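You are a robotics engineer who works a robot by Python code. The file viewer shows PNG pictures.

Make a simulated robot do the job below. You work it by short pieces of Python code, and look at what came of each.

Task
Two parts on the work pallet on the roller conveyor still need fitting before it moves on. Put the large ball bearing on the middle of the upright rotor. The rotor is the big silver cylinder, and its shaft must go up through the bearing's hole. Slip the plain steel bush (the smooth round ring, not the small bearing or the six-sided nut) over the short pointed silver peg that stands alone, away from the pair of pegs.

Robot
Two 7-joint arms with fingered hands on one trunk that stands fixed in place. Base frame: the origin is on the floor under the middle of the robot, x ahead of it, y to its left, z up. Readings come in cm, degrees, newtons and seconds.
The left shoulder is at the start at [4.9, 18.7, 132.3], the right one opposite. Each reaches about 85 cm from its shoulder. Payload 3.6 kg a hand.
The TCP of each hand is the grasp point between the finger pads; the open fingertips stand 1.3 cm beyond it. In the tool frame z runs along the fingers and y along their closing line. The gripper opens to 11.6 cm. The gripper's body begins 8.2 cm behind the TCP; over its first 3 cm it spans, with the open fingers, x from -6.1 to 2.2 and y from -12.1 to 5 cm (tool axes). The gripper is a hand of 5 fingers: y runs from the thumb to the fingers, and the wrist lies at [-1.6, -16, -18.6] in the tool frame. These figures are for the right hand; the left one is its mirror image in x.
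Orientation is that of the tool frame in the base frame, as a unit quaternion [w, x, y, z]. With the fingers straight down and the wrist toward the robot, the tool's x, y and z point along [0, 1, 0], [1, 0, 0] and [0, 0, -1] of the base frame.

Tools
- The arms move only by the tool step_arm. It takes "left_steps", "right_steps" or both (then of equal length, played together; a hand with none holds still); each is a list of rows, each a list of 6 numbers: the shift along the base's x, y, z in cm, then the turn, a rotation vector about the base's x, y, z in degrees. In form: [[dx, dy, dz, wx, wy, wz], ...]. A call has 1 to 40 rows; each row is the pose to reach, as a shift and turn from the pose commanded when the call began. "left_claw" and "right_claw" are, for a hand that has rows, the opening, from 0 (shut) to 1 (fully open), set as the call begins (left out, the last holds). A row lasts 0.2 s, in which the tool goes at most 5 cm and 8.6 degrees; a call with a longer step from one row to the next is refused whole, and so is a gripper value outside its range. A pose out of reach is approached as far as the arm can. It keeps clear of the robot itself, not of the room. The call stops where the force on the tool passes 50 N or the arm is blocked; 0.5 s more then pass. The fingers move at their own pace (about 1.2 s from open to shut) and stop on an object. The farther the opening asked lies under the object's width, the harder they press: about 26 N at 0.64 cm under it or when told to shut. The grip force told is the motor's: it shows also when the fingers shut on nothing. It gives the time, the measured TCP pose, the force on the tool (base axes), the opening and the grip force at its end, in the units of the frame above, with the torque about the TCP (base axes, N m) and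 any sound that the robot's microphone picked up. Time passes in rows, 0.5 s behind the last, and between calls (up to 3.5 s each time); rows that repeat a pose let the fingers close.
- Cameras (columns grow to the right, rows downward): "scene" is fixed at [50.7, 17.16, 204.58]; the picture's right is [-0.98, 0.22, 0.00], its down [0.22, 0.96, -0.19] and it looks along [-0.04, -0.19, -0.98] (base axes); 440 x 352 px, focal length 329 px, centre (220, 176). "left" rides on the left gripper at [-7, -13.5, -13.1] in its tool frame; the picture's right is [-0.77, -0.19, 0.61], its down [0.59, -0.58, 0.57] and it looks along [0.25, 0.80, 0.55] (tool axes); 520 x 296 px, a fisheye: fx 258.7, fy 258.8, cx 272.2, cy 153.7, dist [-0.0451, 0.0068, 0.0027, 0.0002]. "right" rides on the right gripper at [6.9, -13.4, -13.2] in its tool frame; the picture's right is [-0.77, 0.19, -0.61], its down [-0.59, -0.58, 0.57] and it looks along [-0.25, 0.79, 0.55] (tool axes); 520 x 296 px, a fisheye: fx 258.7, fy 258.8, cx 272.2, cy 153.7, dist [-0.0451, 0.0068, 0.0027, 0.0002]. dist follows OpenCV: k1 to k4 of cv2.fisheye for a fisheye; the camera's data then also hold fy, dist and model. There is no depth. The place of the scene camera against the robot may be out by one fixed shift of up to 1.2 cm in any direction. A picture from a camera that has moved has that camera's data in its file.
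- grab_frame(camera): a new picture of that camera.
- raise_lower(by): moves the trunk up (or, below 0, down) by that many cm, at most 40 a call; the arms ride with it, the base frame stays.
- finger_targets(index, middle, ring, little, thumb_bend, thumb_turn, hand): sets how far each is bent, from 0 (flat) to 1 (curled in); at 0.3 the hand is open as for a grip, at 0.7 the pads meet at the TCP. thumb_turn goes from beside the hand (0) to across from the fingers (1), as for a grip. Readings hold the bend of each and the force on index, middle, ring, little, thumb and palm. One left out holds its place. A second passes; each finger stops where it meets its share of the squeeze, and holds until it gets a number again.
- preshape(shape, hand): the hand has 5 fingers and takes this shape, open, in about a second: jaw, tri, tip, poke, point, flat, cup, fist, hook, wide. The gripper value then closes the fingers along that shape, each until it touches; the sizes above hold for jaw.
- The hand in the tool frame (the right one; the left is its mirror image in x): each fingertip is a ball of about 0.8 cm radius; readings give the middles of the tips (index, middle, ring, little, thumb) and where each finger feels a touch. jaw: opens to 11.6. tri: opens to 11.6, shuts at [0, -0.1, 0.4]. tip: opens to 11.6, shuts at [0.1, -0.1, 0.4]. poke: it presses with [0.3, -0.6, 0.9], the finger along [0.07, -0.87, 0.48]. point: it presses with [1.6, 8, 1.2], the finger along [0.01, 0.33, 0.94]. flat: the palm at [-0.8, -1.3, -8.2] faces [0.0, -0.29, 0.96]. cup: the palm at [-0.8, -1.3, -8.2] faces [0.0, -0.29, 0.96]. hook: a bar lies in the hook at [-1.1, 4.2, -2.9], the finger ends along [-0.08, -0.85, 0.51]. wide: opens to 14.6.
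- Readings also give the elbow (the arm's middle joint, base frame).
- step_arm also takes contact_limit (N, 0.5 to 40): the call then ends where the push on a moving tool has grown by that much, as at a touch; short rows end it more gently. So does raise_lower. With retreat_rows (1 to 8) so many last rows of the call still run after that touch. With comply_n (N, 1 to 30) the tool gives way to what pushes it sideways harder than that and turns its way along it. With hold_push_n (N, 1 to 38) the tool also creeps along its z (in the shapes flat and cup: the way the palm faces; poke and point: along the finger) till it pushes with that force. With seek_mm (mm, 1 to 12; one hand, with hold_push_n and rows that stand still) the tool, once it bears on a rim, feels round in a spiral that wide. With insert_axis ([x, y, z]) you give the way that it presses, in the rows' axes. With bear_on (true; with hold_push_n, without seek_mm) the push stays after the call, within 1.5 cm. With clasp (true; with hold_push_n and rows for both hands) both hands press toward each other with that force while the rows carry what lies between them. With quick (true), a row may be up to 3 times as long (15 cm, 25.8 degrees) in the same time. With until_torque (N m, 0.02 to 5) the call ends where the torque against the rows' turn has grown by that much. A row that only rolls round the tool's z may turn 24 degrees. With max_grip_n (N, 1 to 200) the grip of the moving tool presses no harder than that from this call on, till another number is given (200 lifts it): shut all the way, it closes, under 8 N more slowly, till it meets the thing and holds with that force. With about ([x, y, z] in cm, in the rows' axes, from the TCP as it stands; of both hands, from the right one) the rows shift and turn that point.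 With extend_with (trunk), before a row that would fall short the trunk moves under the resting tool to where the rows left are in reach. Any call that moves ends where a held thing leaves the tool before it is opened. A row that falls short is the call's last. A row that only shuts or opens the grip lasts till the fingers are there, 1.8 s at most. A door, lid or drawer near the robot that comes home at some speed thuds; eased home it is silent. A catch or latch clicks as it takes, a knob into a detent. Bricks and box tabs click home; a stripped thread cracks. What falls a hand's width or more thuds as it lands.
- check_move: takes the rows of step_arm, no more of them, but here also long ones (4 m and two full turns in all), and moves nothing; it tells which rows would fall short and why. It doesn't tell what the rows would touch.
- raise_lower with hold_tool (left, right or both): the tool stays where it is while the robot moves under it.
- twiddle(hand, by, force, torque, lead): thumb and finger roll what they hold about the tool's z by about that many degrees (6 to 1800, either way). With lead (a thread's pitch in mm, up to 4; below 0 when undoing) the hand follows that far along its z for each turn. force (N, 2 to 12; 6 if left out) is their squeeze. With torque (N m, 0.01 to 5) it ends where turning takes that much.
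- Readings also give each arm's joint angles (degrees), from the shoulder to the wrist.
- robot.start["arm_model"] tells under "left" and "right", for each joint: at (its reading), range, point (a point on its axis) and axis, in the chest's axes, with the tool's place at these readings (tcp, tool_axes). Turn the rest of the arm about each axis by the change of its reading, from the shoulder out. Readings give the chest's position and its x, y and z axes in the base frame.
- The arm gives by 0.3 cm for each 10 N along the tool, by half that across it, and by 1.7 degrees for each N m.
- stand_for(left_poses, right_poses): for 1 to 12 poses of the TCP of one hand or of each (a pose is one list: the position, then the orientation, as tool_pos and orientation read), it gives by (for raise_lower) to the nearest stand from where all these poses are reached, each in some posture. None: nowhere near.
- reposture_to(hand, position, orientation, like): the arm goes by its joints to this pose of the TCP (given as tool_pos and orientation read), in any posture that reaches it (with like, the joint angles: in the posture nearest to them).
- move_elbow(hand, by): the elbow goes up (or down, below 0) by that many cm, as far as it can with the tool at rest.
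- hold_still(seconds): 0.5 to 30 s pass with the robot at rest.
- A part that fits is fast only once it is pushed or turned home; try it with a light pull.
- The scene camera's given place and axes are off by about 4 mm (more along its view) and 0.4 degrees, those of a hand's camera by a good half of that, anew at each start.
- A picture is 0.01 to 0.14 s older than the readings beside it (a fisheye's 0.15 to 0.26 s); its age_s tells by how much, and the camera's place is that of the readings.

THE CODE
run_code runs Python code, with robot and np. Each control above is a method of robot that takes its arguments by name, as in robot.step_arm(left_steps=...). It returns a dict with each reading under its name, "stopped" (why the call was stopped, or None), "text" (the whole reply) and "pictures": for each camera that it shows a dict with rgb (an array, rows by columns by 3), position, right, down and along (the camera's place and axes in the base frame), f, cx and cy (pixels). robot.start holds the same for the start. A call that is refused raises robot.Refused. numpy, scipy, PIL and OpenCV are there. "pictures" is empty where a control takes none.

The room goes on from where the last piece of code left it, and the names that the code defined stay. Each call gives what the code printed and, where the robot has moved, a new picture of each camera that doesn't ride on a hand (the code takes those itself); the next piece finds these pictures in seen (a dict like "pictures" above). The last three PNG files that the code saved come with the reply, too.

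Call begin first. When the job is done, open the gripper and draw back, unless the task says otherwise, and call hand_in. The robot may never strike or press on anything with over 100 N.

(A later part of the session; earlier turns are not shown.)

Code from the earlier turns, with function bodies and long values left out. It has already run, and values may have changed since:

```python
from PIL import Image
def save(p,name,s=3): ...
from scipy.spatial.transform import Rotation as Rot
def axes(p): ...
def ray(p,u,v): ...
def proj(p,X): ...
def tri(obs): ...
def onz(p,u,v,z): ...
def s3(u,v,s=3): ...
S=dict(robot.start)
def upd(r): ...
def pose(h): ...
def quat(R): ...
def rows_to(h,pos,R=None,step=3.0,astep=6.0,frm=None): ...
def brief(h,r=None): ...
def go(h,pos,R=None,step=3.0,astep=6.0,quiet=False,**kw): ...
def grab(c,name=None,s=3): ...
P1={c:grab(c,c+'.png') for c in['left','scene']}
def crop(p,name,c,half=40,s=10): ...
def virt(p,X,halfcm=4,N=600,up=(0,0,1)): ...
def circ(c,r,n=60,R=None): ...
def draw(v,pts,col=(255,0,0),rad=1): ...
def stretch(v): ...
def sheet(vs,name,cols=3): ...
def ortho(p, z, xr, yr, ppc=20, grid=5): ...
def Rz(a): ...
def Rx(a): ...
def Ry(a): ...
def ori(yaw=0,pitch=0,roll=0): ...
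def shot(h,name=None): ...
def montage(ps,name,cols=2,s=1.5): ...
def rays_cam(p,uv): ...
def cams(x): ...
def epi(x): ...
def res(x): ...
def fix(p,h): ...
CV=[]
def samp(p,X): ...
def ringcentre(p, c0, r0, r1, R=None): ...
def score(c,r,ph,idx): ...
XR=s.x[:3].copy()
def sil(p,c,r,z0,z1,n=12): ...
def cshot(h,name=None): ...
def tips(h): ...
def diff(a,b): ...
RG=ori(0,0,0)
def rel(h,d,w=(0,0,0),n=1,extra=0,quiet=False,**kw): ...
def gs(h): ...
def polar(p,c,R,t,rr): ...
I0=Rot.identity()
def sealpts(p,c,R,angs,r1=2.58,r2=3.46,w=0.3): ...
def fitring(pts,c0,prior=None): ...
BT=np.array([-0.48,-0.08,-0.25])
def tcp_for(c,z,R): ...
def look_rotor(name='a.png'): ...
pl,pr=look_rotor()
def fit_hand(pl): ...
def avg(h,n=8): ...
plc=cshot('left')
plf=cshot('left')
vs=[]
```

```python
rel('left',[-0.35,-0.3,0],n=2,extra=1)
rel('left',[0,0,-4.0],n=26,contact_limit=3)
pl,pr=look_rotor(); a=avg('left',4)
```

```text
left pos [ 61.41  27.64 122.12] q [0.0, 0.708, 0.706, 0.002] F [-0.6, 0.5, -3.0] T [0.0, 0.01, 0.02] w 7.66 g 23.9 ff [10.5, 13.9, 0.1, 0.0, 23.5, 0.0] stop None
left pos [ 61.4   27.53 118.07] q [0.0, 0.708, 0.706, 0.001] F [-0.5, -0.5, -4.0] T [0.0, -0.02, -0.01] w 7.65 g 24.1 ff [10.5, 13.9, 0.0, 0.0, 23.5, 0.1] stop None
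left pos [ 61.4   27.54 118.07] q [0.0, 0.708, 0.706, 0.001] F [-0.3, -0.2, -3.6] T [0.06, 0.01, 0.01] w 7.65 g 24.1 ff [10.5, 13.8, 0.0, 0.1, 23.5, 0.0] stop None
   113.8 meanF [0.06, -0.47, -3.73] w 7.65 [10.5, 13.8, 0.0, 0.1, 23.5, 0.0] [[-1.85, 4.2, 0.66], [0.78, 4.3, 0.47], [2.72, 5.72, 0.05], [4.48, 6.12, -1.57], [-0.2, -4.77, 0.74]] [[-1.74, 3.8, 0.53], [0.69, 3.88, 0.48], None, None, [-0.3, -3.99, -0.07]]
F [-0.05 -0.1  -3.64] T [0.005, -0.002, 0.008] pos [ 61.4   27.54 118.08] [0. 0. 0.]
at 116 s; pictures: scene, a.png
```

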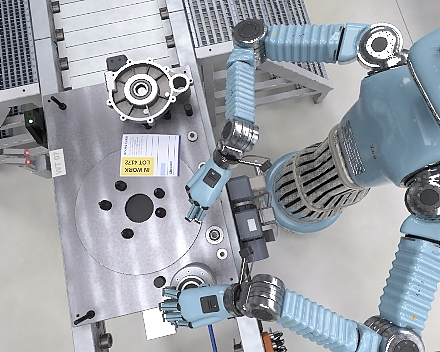

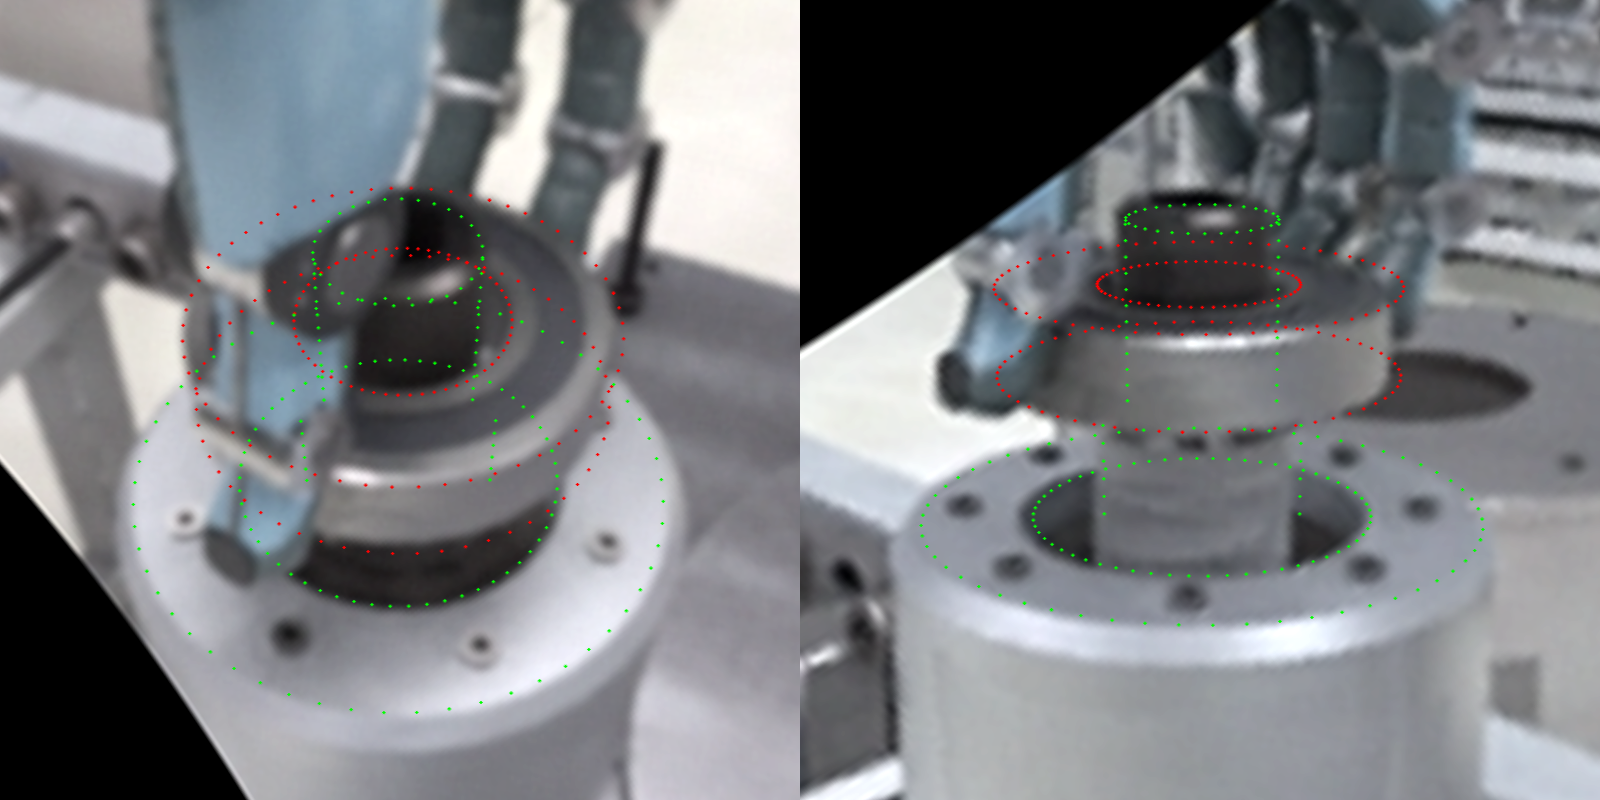

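```python
OFF=np.zeros(3)
def nudge(h,d,extra=2):
    global OFF
    r=rel(h,d,n=1,extra=extra,quiet=True); OFF=OFF+np.array(d,float); return np.array(r[h+'_mean force'])
def probe(h,u,start=0.1,step=0.05,mx=0.8,thr=1.3):
    u=np.array(u,float); s=0; log=[]
    while s<mx:
        ds=start if s==0 else step
        F=nudge(h,u*ds); s+=ds; log.append((round(s,2),round(float(-F@u),1),round(float(F@np.cross([0,0,1],u)),1)))
        if -F@u>thr or np.hypot(F[0],F[1])>2.5: break
    nudge(h,-u*s,extra=0); print(u,log); return s,F
res_={}
for k,u in (('+x',[1,0,0]),('-x',[-1,0,0])): res_[k]=probe('left',u)
dx=(res_['+x'][0]-res_['-x'][0])/2; nudge('left',[dx,0,0])
for k,u in (('+y',[0,1,0]),('-y',[0,-1,0])): res_[k]=probe('left',u)
dy=(res_['+y'][0]-res_['-y'][0])/2; nudge('left',[0,dy,0]); print(dx,dy); brief('left'); gs('left')
```

```text
Traceback (most recent call last):
  File "code27", line 14, in <module>
    for k,u in (('+x',[1,0,0]),('-x',[-1,0,0])): res_[k]=probe('left',u)
                                                         ~~~~~^^^^^^^^^^
  File "code27", line 12, in probe
    nudge(h,-u*s,extra=0); print(u,log); return s,F
    ~~~~~^^^^^^^^^^^^^^^^
  File "code27", line 5, in nudge
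    r=rel(h,d,n=1,extra=extra,quiet=True); OFF=OFF+np.array(d,float); return np.array(r[h+'_mean force'])
                                                                                      ~^^^^^^^^^^^^^^^^^
KeyError: 'left_mean force'
at 123 s; pictures: scene
```

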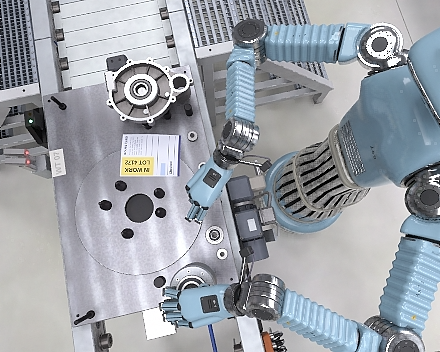

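```python
print(OFF); brief('left')
def nudge(h,d,extra=2):
    global OFF
    r=rel(h,d,n=1,extra=extra,quiet=True); OFF=OFF+np.array(d,float); return np.array(r.get(h+'_mean force',r[h+'_force']))
res_={}
for k,u in (('+x',[1,0,0]),('-x',[-1,0,0])): res_[k]=probe('left',u)
dx=(res_['+x'][0]-res_['-x'][0])/2; nudge('left',[dx,0,0])
for k,u in (('+y',[0,1,0]),('-y',[0,-1,0])): res_[k]=probe('left',u)
dy=(res_['+y'][0]-res_['-y'][0])/2; nudge('left',[0,dy,0]); print(dx,dy); brief('left'); gs('left')
```

```text
[0. 0. 0.]
left pos [ 61.5   27.65 118.11] q [0.0, 0.708, 0.706, 0.002] F [-0.2, 0.2, -2.9] T [0.01, 0.01, 0.0] w 7.65 g 24.0 ff [10.6, 13.7, 0.0, 0.0, 23.5, 0.1] stop None
[1. 0. 0.] [(0.1, -0.4, 0.1), (0.15, 0.0, 0.2), (0.2, -0.1, 0.1), (0.25, 0.1, -0.1), (0.3, -0.1, -0.2), (0.35, 0.2, 0.0), (0.4, 0.5, 0.3), (0.45, 0.0, -0.3), (0.5, 0.1, -0.1), (0.55, 1.6, -0.0)]
[-1.  0.  0.] [(0.1, 0.3, -0.1), (0.15, 0.8, 0.2), (0.2, 0.5, 0.0), (0.25, 2.5, -0.1)]
[0. 1. 0.] [(0.1, 0.0, -0.2), (0.15, -0.1, 0.3), (0.2, -0.4, -0.4), (0.25, -0.1, -0.1), (0.3, -0.2, -0.3), (0.35, -0.1, -0.5), (0.4, 0.8, -0.1), (0.45, 0.8, 0.1), (0.5, 2.8, 0.1)]
[ 0. -1.  0.] [(0.1, 0.2, 0.2), (0.15, -0.1, -0.0), (0.2, 0.0, -0.3), (0.25, 0.2, -0.2), (0.3, -0.0, -0.0), (0.35, 0.4, 0.4), (0.4, 0.0, 0.3), (0.45, 1.5, 0.8)]
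0.14999999999999997 0.024999999999999994
left pos [ 61.56  27.54 118.1 ] q [0.0, 0.708, 0.706, 0.001] F [0.4, 0.2, -3.7] T [-0.02, -0.01, 0.01] w 7.63 g 24.1 ff [10.4, 14.3, 0.1, 0.0, 23.6, 0.0] stop None
   149.1 meanF [0.1, -0.11, -3.74] w 7.63 [10.4, 14.3, 0.1, 0.0, 23.6, 0.0] [[-1.85, 4.2, 0.66], [0.86, 4.31, 0.54], [2.72, 5.72, 0.05], [4.48, 6.12, -1.57], [-0.2, -4.77, 0.74]] [[-1.7, 3.8, 0.61], [0.72, 3.9, 0.54], None, None, [-0.21, -3.96, -0.12]]
at 149 s; pictures: scene
```

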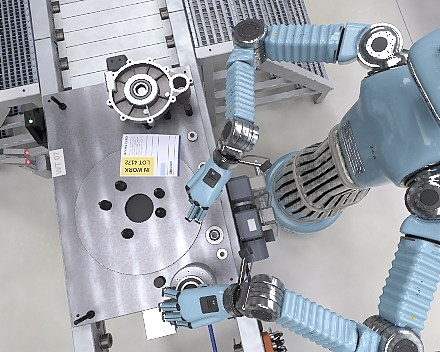

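```python
rel('left',[0,0,-3.4],n=34,contact_limit=3)
pl,pr=look_rotor(); a=avg('left',6)
```

```text
left pos [ 61.5   27.58 115.13] q [0.0, 0.708, 0.706, -0.001] F [0.3, 0.3, -2.5] T [0.03, -0.02, 0.02] w 7.63 g 24.1 ff [10.4, 14.4, 0.0, 0.1, 23.6, 0.0] stop stopped in row 33 (left hand): the force on the tool changed by as much as was asked; the commanded pose now lies on the row's line, as far along as the tool got
left pos [ 61.49  27.58 115.14] q [0.001, 0.708, 0.706, 0.0] F [0.2, 0.1, -3.4] T [0.01, 0.03, 0.02] w 7.63 g 24.7 ff [10.5, 14.0, 0.0, 0.0, 23.6, 0.0] stop None
   157.2 meanF [0.17, 0.11, -3.06] w 7.63 [10.5, 14.0, 0.0, 0.0, 23.6, 0.0] [[-1.85, 4.2, 0.66], [0.91, 4.31, 0.47], [2.72, 5.72, 0.05], [4.48, 6.12, -1.57], [-0.2, -4.77, 0.74]] [[-1.71, 3.86, 0.55], [0.79, 3.87, 0.59], None, None, [-0.1, -4.06, -0.09]]
F [-0.07 -0.04 -3.23] T [-0.003, 0.025, 0.01] pos [ 61.5   27.58 115.14] [0. 0. 0.]
at 160 s; pictures: scene, a.png
```

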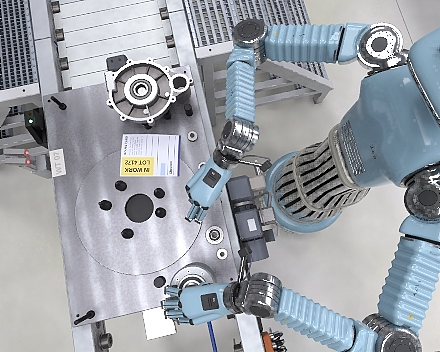

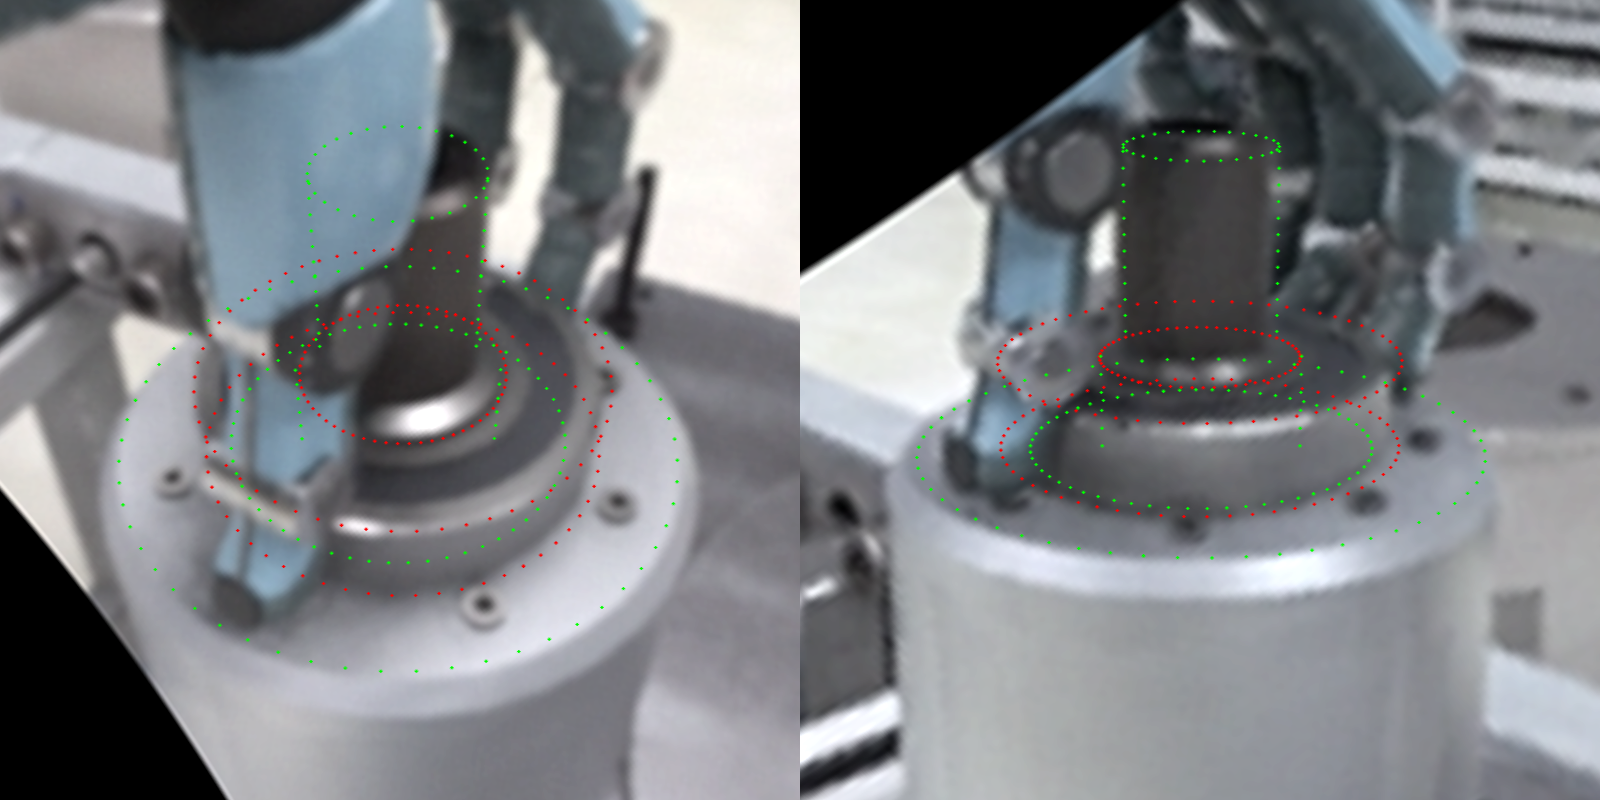

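```python
for i in range(6):
    F=nudge('left',[0,0,-0.04]); print(F,S['left_tool_pos'],S['left_finger forces'])
    if F[2]>-0.5: break
rel('left',[0,0,0],n=1,extra=5,left_claw=0.88); gs('left'); print(S['left_shape'])
pl,pr=look_rotor()
```

```text
[ 0.01  0.   -2.01] [61.5, 27.6, 115.12] [10.3, 14.2, 0.1, 0.0, 24.1, 0.0]
[-0.33  0.23 -1.7 ] [61.5, 27.59, 115.12] [10.3, 14.2, 0.1, 0.1, 24.0, 0.1]
[ 0.53 -0.54  0.36] [61.49, 27.6, 115.1] [10.8, 14.5, 0.1, 0.0, 24.1, 0.0]
left pos [ 61.51  27.54 115.07] q [0.0, 0.707, 0.707, 0.002] F [0.9, 0.7, -0.3] T [-0.02, -0.01, 0.02] w 10.17 g 0.0 ff [0.0, 0.0, 0.0, 0.0, 0.0, 0.0] stop None
   164.7 meanF [0.12, 0.1, 0.14] w 10.17 [0.0, 0.0, 0.0, 0.0, 0.0, 0.0] [[-0.93, 5.89, 0.46], [1.02, 5.94, 0.32], [2.68, 6.0, 0.01], [4.21, 6.23, -1.58], [0.0, -6.0, 0.31]] [[-1.78, 3.82, 0.64], [0.64, 3.89, 0.41], None, None, [-0.31, -3.98, -0.07]]
jaw
left pos [ 61.51  27.53 115.07] q [0.001, 0.707, 0.707, 0.001] F [-0.4, -0.4, -0.6] T [-0.02, 0.01, -0.02] w 10.17 g 0.0 ff [0.0, 0.0, 0.0, 0.0, 0.0, 0.1] stop None
   165.7 meanF [-0.06, -0.16, 0.32] w 10.17 [0.0, 0.0, 0.0, 0.0, 0.0, 0.1] [[-0.93, 5.89, 0.46], [1.02, 5.94, 0.32], [2.68, 6.0, 0.01], [4.21, 6.23, -1.58], [0.0, -6.0, 0.31]] [[-1.78, 3.82, 0.64], [0.64, 3.89, 0.41], None, None, [-0.31, -3.98, -0.07]]
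at 166 s; pictures: scene, a.png
```

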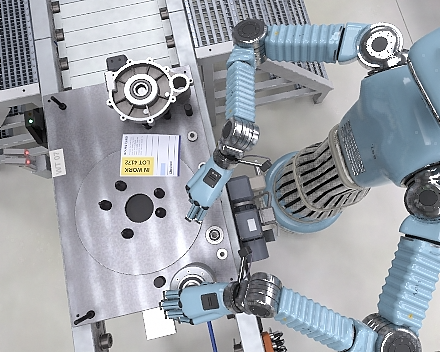

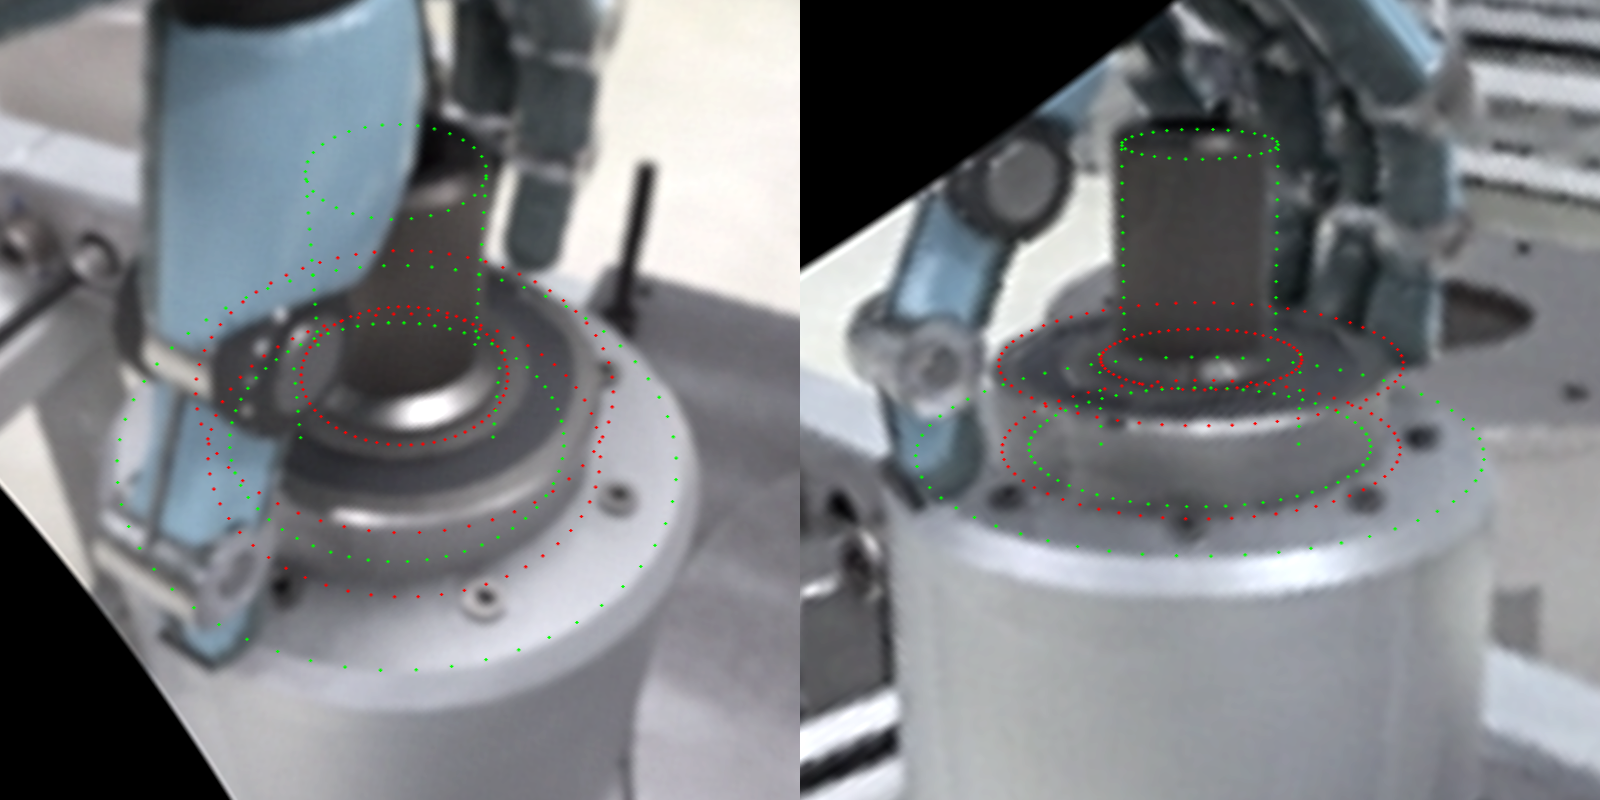

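```python
rel('left',[0,0,11],n=11,contact_limit=5)
if S['stopped'] is None:
    go('left',[48,42,130],ori(-15,0,0))
pl=cshot('left'); pr=cshot('right'); sc=grab('scene')
vs=[stretch(virt(p,XR+[0,0,2],8,600)) for p in (pl,pr,sc)]
sheet(vs,'a.png',3)
# bush and peg from earlier calibrated views
Xb=tri([(CV[1],*s3(345,642)),(CV[2],*s3(578,594)),(CV[3],*s3(478,411))])[0]
obs=[]
for i in [1,2,3,4,5,6,15,16]:
    c,q=ringcentre(CV[i],Xb,1.0,1.75); print(i,c,round(q,2))
    if q>0.75: obs.append((CV[i],*proj(CV[i],c)))
Xb,e=tri(obs); print(Xb,e)
vs=[]
for i in [1,2,3,4,15,16]:
    v=stretch(virt(CV[i],Xb,3.5,500))
    for z in (0,-2.0): draw(v,circ(Xb+[0,0,z],1.9,40))
    draw(v,circ(Xb,1.25,30)); vs.append(v)
sheet(vs,'b.png')
```

```text
left pos [ 61.39  27.55 126.  ] q [0.0, 0.707, 0.707, 0.002] F [-0.4, -0.6, 0.0] T [-0.01, 0.0, -0.01] w 10.17 g 0.1 ff [0.0, 0.0, 0.0, 0.0, 0.0, 0.0] stop None
left pos [ 48.11  42.09 130.13] q [0.0, 0.794, 0.609, 0.003] F [0.2, -0.2, 0.0] T [0.02, 0.02, 0.02] w 10.17 g 0.0 ff [0.1, 0.1, 0.0, 0.1, 0.0, 0.1] stop None
1 [52.13 -9.93 88.61] 0.99
2 [52.12 -9.91 88.61] 0.99
3 [52.18 -9.94 88.61] 0.98
4 [52.12 -9.89 88.61] 0.99
5 [52.12 -9.88 88.61] 0.99
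6 [52.1  -9.86 88.61] 0.99
15 [52.09 -9.88 88.61] 1.0
16 [52.12 -9.92 88.61] 1.0
[52.11 -9.9  88.63] [0.04, 0.01, 0.06, 0.01, 0.02, 0.05, 0.04, 0.01]
at 175 s; pictures: scene, a.png, b.png
```

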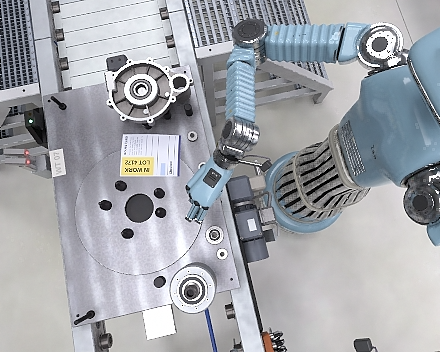

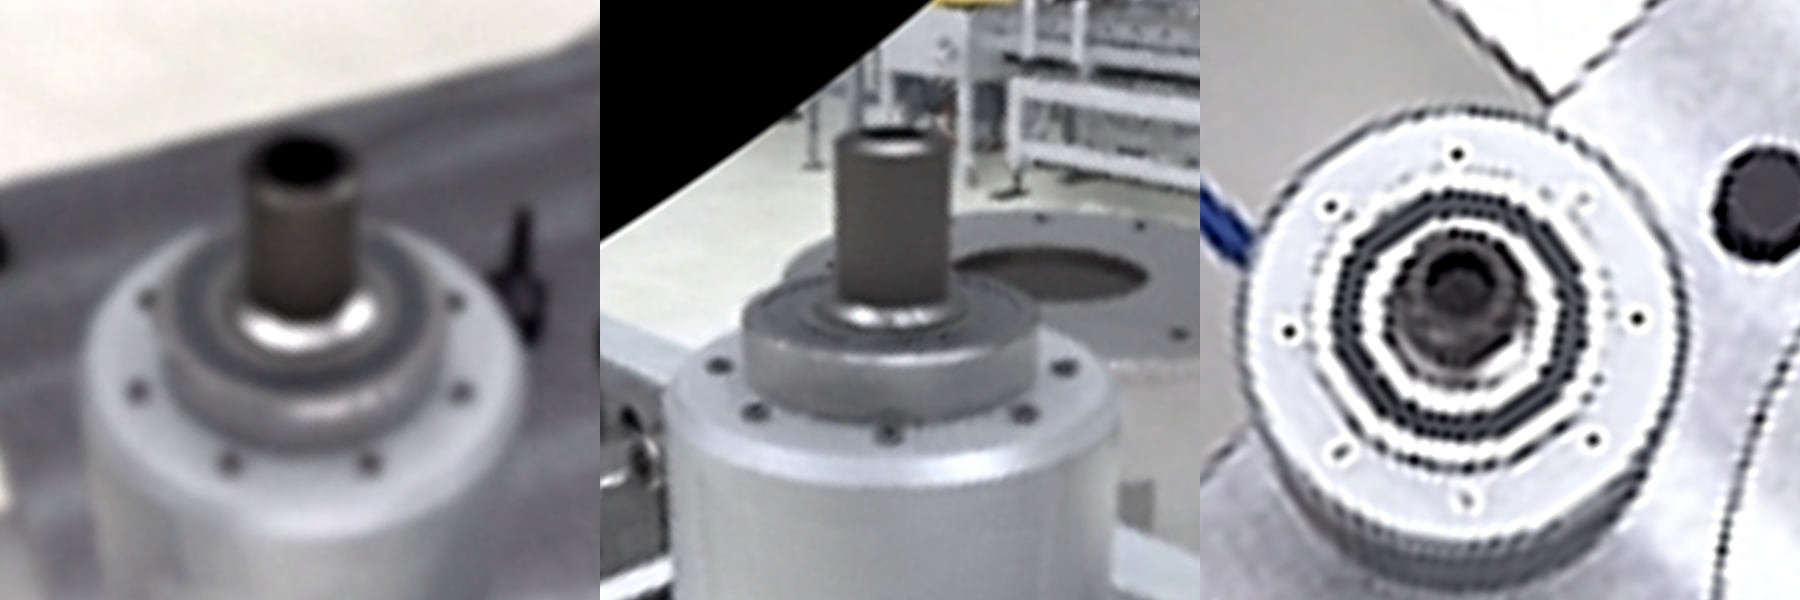

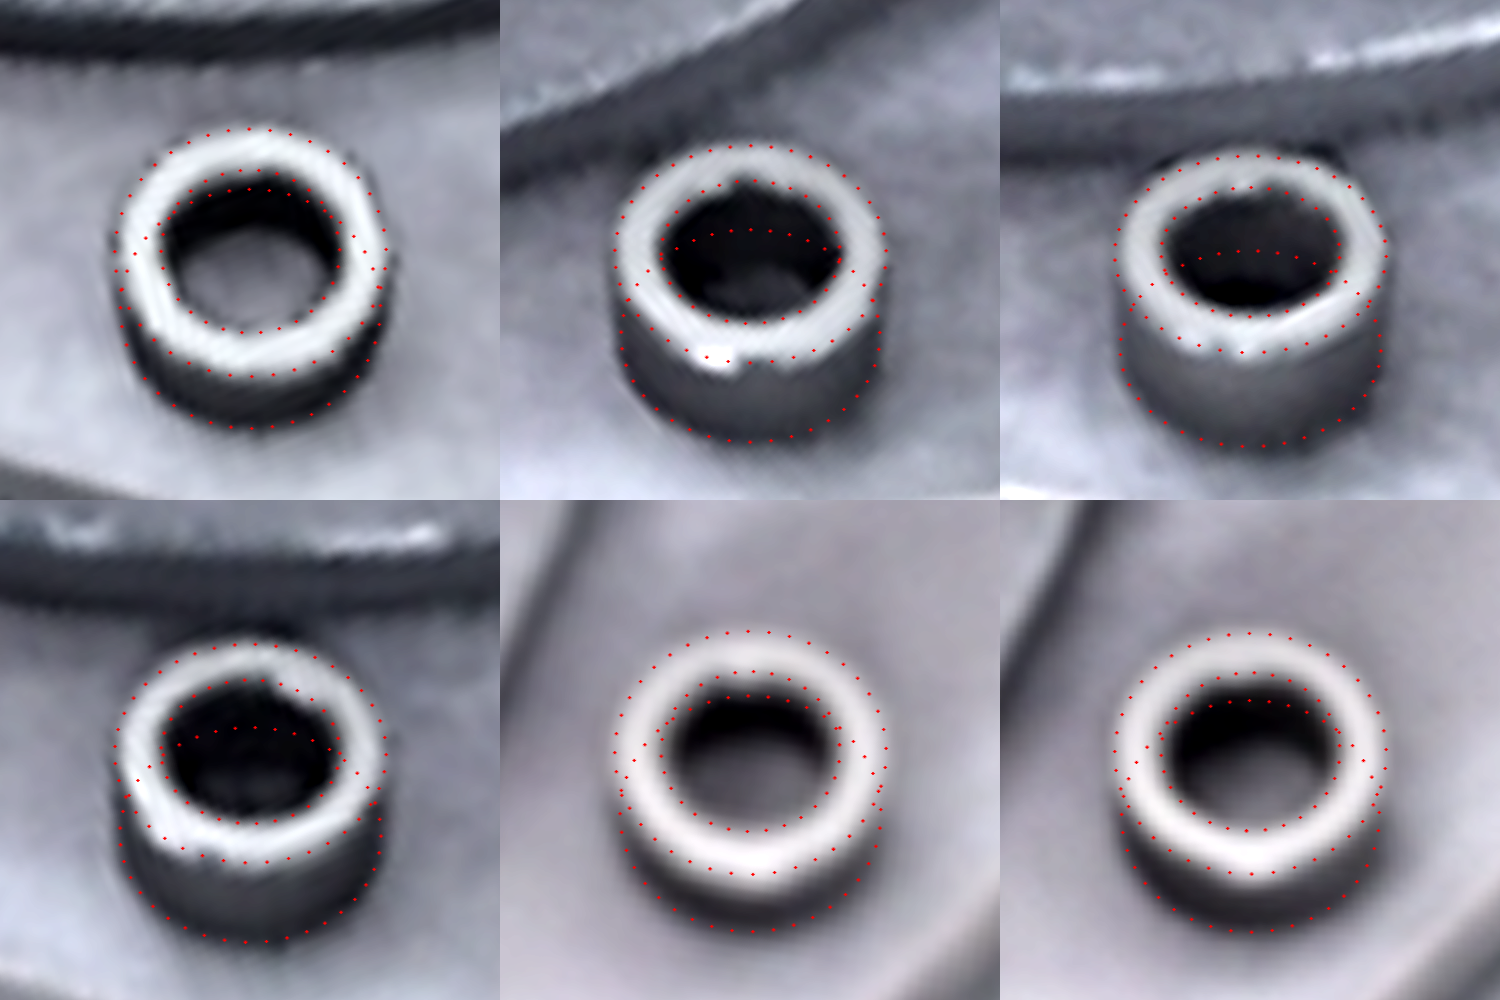

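```python
go('right',[50,-8,110],ori(25,0,0))
go('right',[46,-25,104],ori(25,0,0)); print(S['right_joint angles']); pA=cshot('right','r.png')
print('peg tip',tri([(CV[1],*s3(562,757)),(CV[3],*s3(733,543)),(CV[5],*s3(626,625))]))
c0=np.array([53.75,-22.5,87.6])
vs=[]
for p in [CV[1],CV[3],CV[5],pA,CV[15],CV[16]]:
    v=stretch(virt(p,c0+[0,0,1],3.5,500))
    for z in (0,-1.0): draw(v,circ(c0+[0,0,z],1.9,40))
    draw(v,circ(c0,.7,20),(0,255,0)); draw(v,[c0+[0,0,z] for z in (0,1,2,3)],(0,255,0),2); vs.append(v)
sheet(vs,'b.png')
Image.fromarray(np.vstack([ortho(CV[15],87.7,(44,72),(-45,5),24),ortho(CV[15],102.3,(44,72),(-45,5),24)])).save('a.png')
```

```text
right pos [ 49.91  -8.28 110.22] q [0.003, 0.537, 0.843, 0.001] F [-0.7, -0.3, 0.3] T [0.01, -0.02, 0.0] w 3.99 g 0.2 ff [0.0, 0.0, 0.1, 0.1, 0.0, 0.1] stop None
right pos [ 46.01 -24.82 103.94] q [0.0, 0.54, 0.842, -0.001] F [-0.6, 0.6, -0.4] T [-0.01, 0.0, -0.02] w 3.99 g 0.1 ff [0.0, 0.0, 0.1, 0.0, 0.1, 0.0] stop None
[23.2, 89.3, -39.4, 125.2, 51.7, -31.1, 37.0]
peg tip (array([ 52.92, -22.43,  90.47]), [0.05, 0.12, 0.16])
at 178 s; pictures: scene, r.png, b.png, a.png
```

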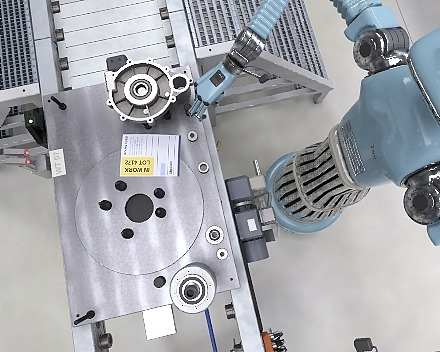

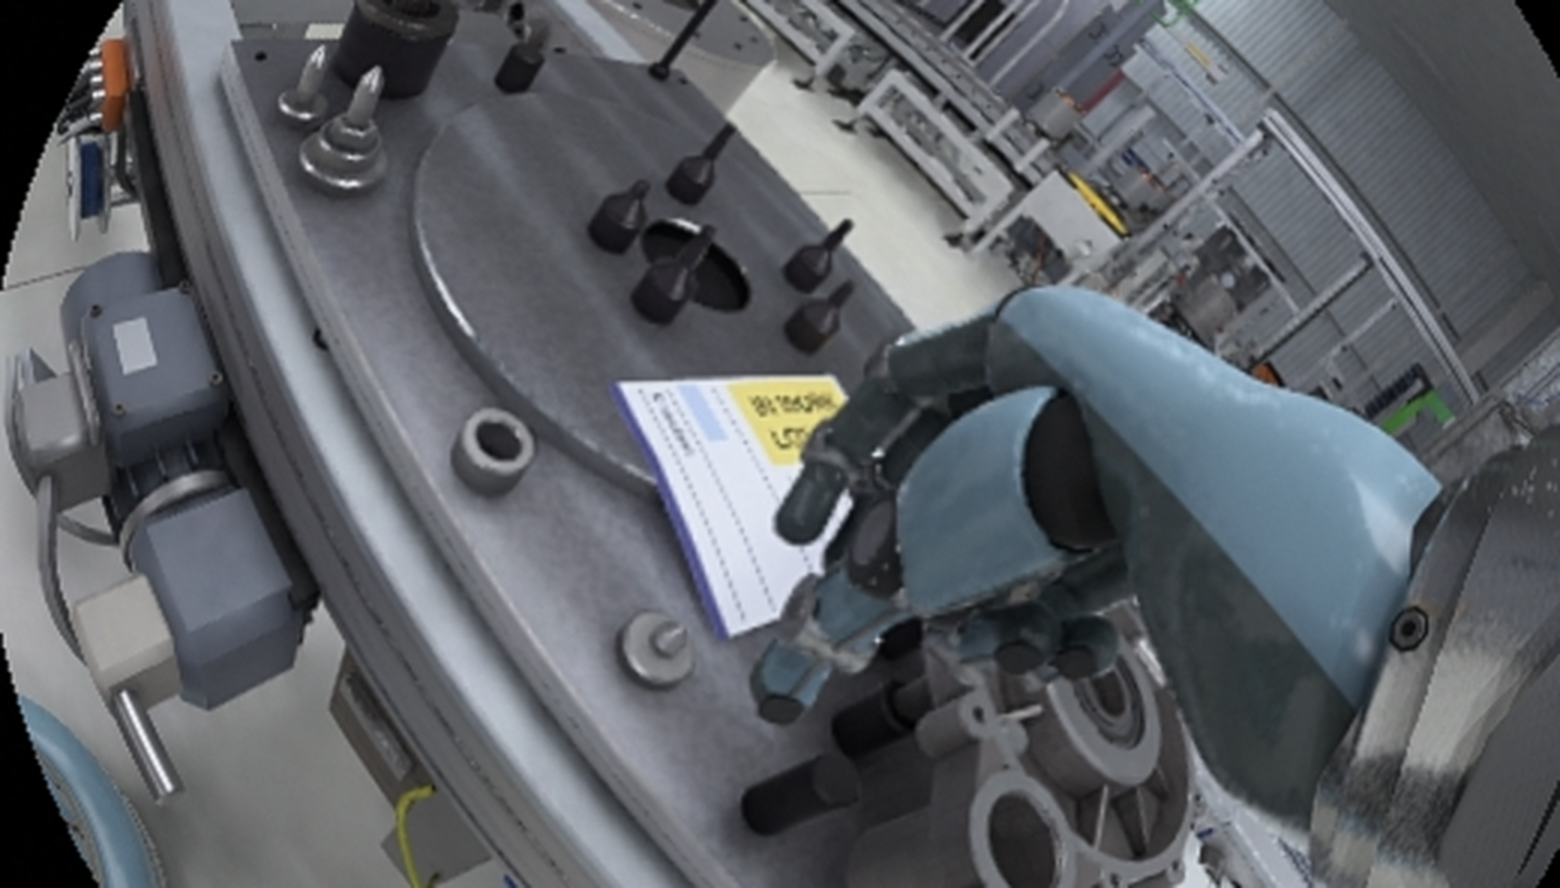

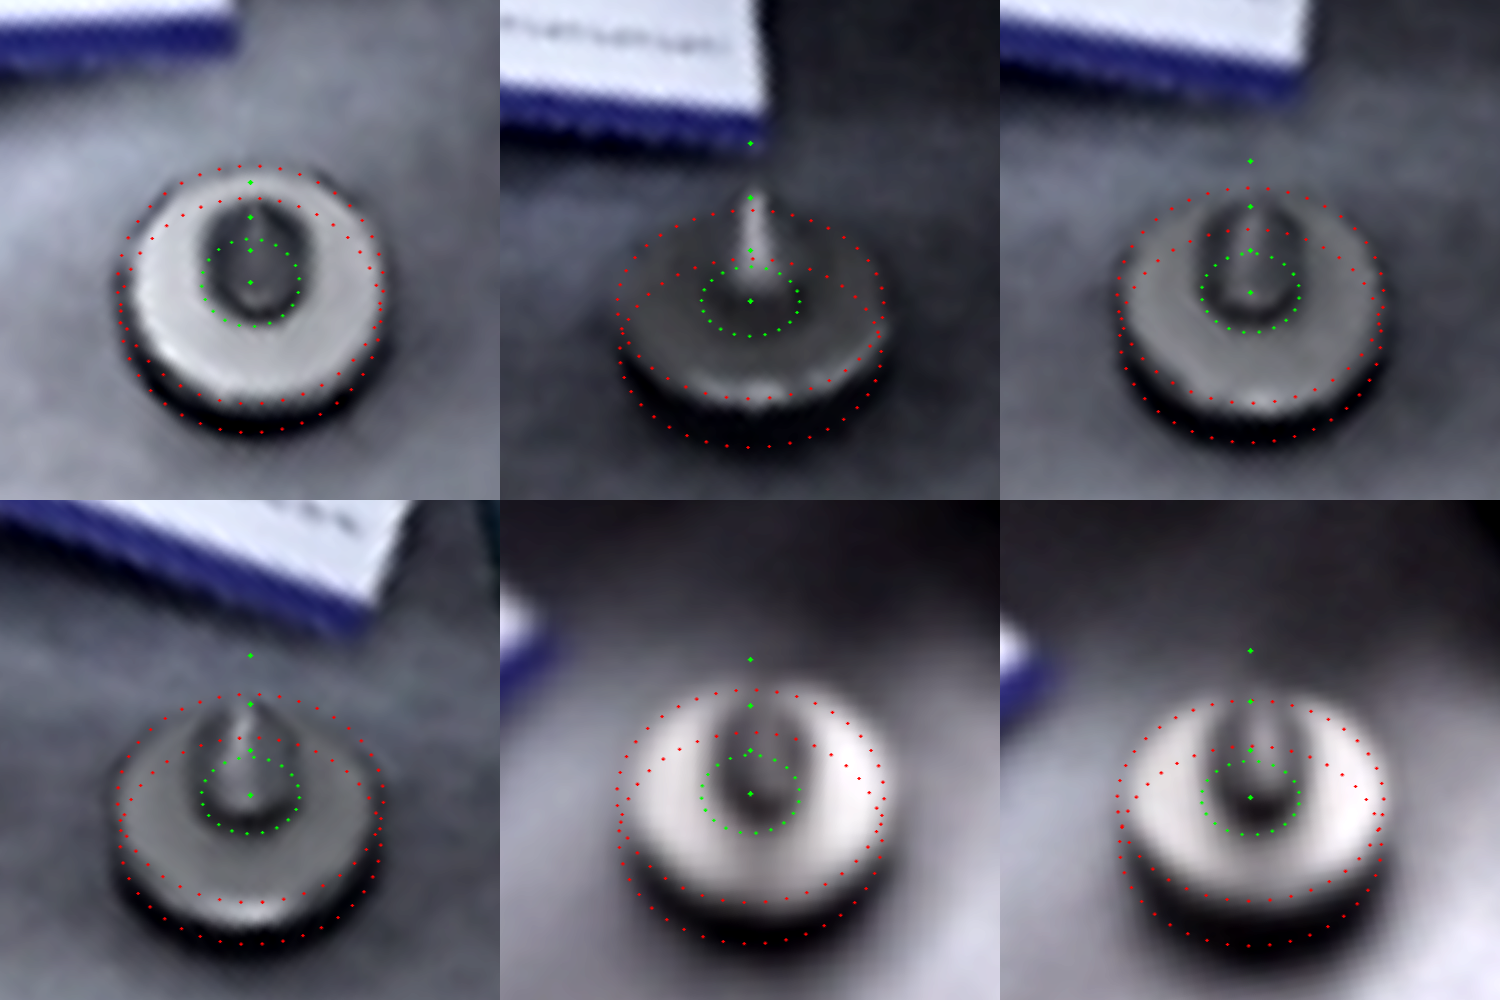

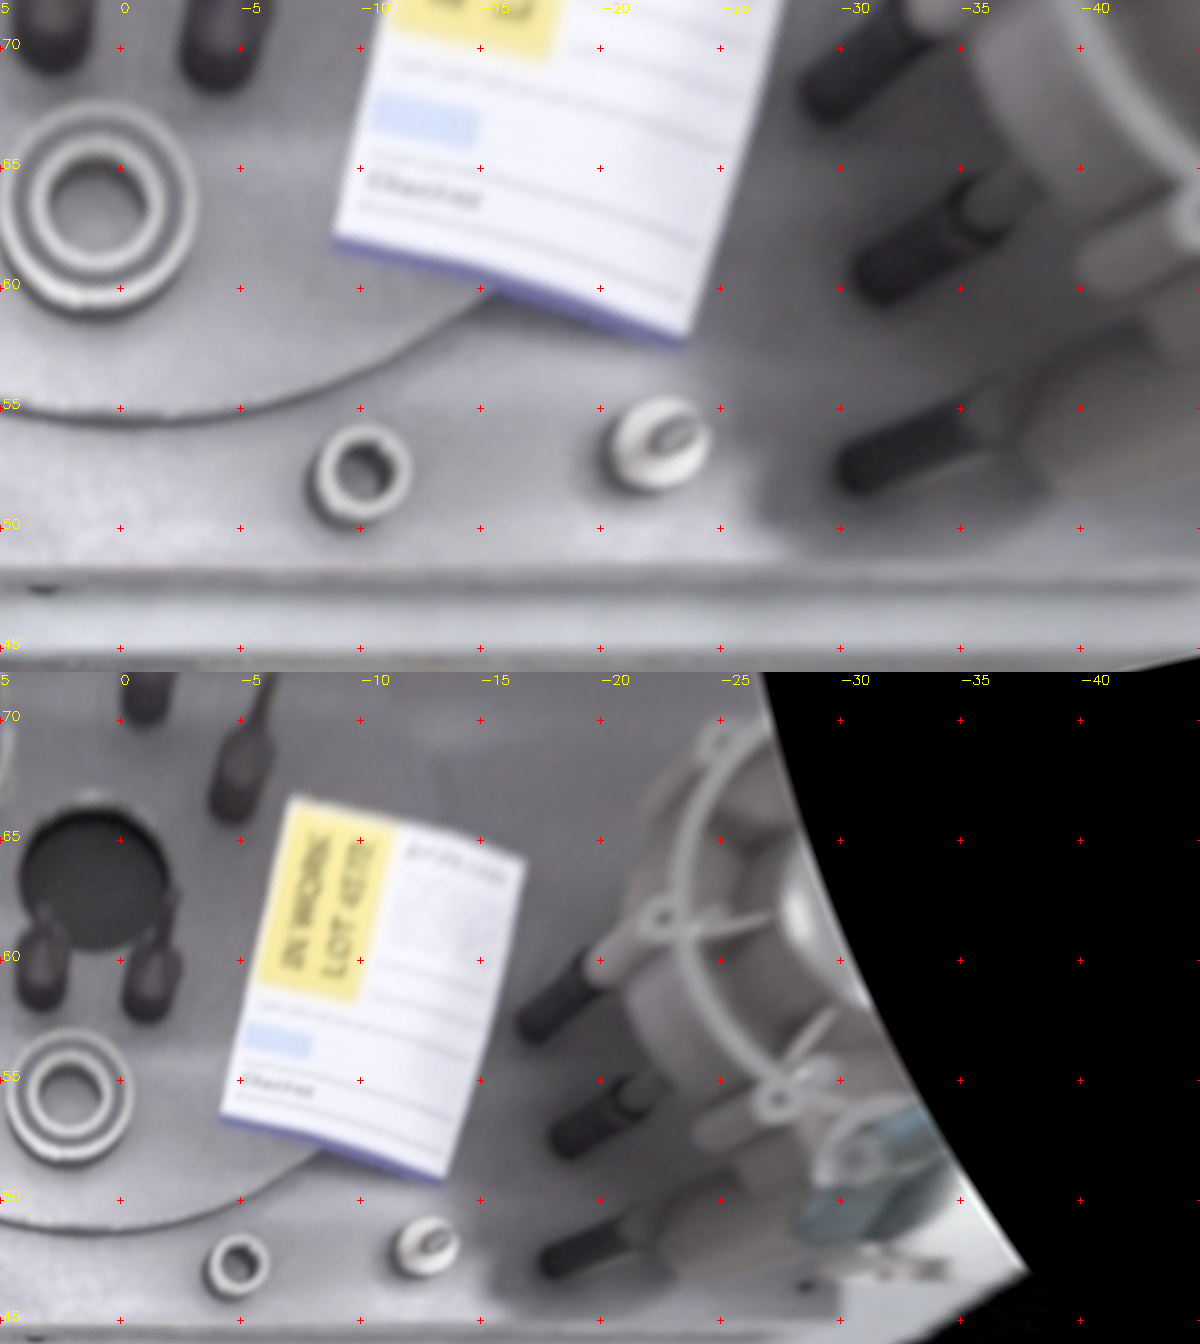

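```python
XP=np.array([53.7,-22.58,87.55])
print('ear',tri([(CV[2],*s3(1175,785)),(CV[3],*s3(1098,648)),(CV[5],*s3(963,738)),(pA,*s3(1022,838))]))
print('lug',tri([(CV[2],*s3(1120,688)),(CV[5],*s3(901,637)),(pA,*s3(977,713))]))
print('post',tri([(CV[2],*s3(1020,790)),(pA,*s3(836,780))]))
print('card corner',tri([(CV[1],*s3(597,722)),(CV[3],*s3(747,535)),(CV[5],*s3(657,606)),(pA,*s3(721,640))]))
Image.fromarray(ortho(P1['scene'],98,(40,80),(-52,-10),20)).save('a.png')
for yaw in (0,20,35,50,65):
    out=[]
    for tgt in ([52.1,-9.9,88],[53.7,-22.6,89]):
        R=ori(yaw); rows=rows_to('right',tgt,R); t=robot.check_move(right_steps=rows)['text']; out.append(t.split('\n')[0][:80])
        out.append(np.array(tgt)+R.apply([-1.6,-16,-18.6]))
    print(yaw,out)
```

```text
ear (array([ 53.5 , -38.55,  97.62]), [0.07, 0.05, 0.12, 0.06])
lug (array([ 56.87, -33.46,  97.64]), [0.19, 0.02, 0.18])
post (array([ 52.47, -31.85,  92.61]), [0.04, 0.04])
card corner (array([ 57.78, -24.01,  86.96]), [0.12, 0.05, 0.11, 0.19])
0 ['every row is in reach', array([ 36.1, -11.5, 106.6]), 'every row is in reach', array([ 37.7, -24.2, 107.6])]
20 ['every row is in reach', array([ 37.61, -16.88, 106.6 ]), 'every row is in reach', array([ 39.21, -29.58, 107.6 ])]
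35 ['every row is in reach', array([ 39.91, -20.39, 106.6 ]), 'every row is in reach', array([ 41.51, -33.09, 107.6 ])]
50 ['every row is in reach', array([ 43.04, -23.19, 106.6 ]), 'every row is in reach', array([ 44.64, -35.89, 107.6 ])]
65 ['every row is in reach', array([ 46.79, -25.08, 106.6 ]), 'every row is in reach', array([ 48.39, -37.78, 107.6 ])]
at 178 s; pictures: scene, a.png
```

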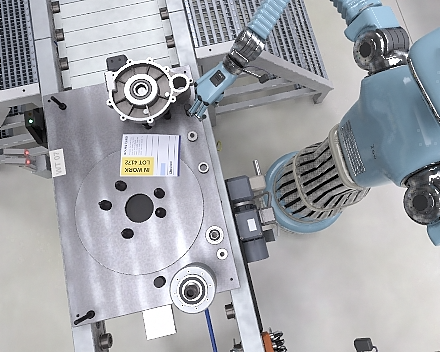

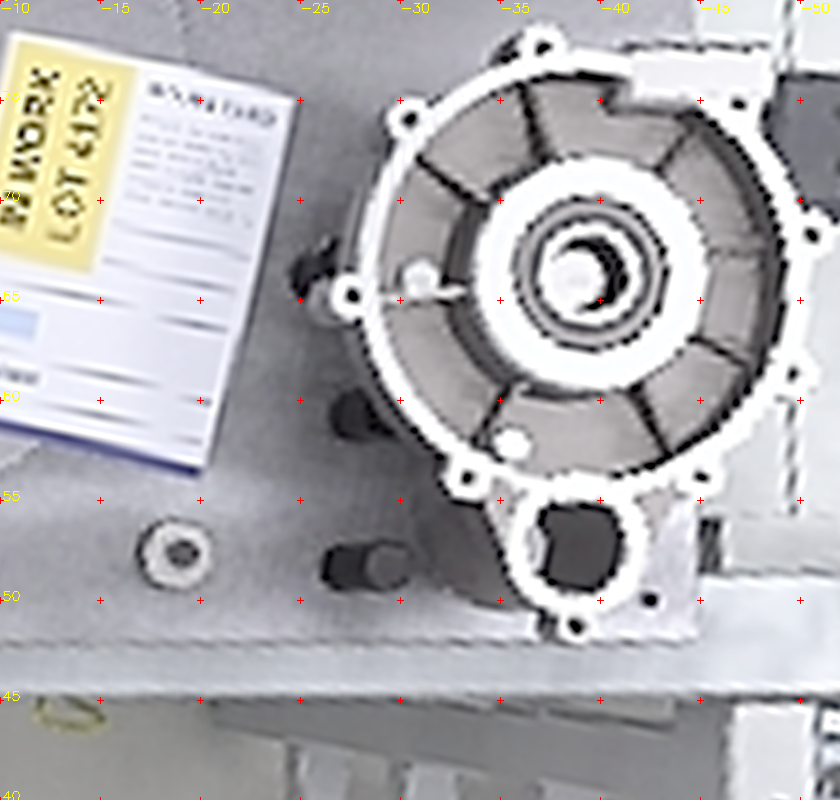

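```python
RB=ori(75,0,0)
go('right',[49,-16,103],ori(50,0,0),right_claw=0.46)
print(robot.check_move(right_steps=rows_to('right',[Xb[0],Xb[1],88],RB))['text'])
go('right',[Xb[0],Xb[1],98],RB); print(S['right_joint angles'],S['right_elbow'])
pr0=cshot('right')
go('right',[Xb[0],Xb[1],92],RB,step=1.0,contact_limit=3)
pr=cshot('right','r.png'); print(tips('right'))
vs=[]
for p in (pr0,pr):
    v=stretch(virt(p,Xb+[0,0,1],6,750))
    for z in (0,-2.0): draw(v,circ(Xb+[0,0,z],1.9,40))
    draw(v,circ(Xb,1.25,30)); vs.append(v)
draw(v,tips('right'),(0,255,0),3)
sheet(vs,'a.png',2)
```

```text
right pos [ 48.81 -15.88 103.05] q [0.001, 0.338, 0.941, -0.001] F [0.3, 0.1, 0.0] T [-0.03, -0.06, -0.02] w 5.2 g 0.1 ff [0.0, 0.1, 0.1, 0.1, 0.0, 0.0] stop None
every row is in reach
right fingertips at the last pose, as now bent (base frame): [[52.3, -6.4, 87.5], [54.1, -7.0, 87.5], [54.1, -13.3, 93.0], [55.1, -13.8, 93.9], [51.3, -13.3, 87.4]]
right pos [ 52.23 -10.07  97.94] q [-0.005, 0.133, 0.991, -0.001] F [0.0, 0.2, 0.0] T [0.02, 0.03, 0.0] w 5.2 g 0.0 ff [0.0, 0.1, 0.0, 0.0, 0.0, 0.1] stop None
[48.1, 54.3, -52.4, 84.4, 108.7, -50.4, -55.8] [24.71, -39.91, 120.7]
right pos [52.11 -9.77 91.95] q [0.0, 0.129, 0.992, 0.003] F [-0.3, 0.2, -0.3] T [0.0, -0.02, -0.01] w 5.2 g 0.0 ff [0.1, 0.0, 0.0, 0.1, 0.1, 0.0] stop None
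[[ 52.2   -6.19  91.57]
 [ 53.89  -6.76  91.49]
 [ 53.94 -13.1   97.05]
 [ 54.96 -13.53  97.93]
 [ 51.24 -13.03  91.38]]
at 185 s; pictures: scene, r.png, a.png
```

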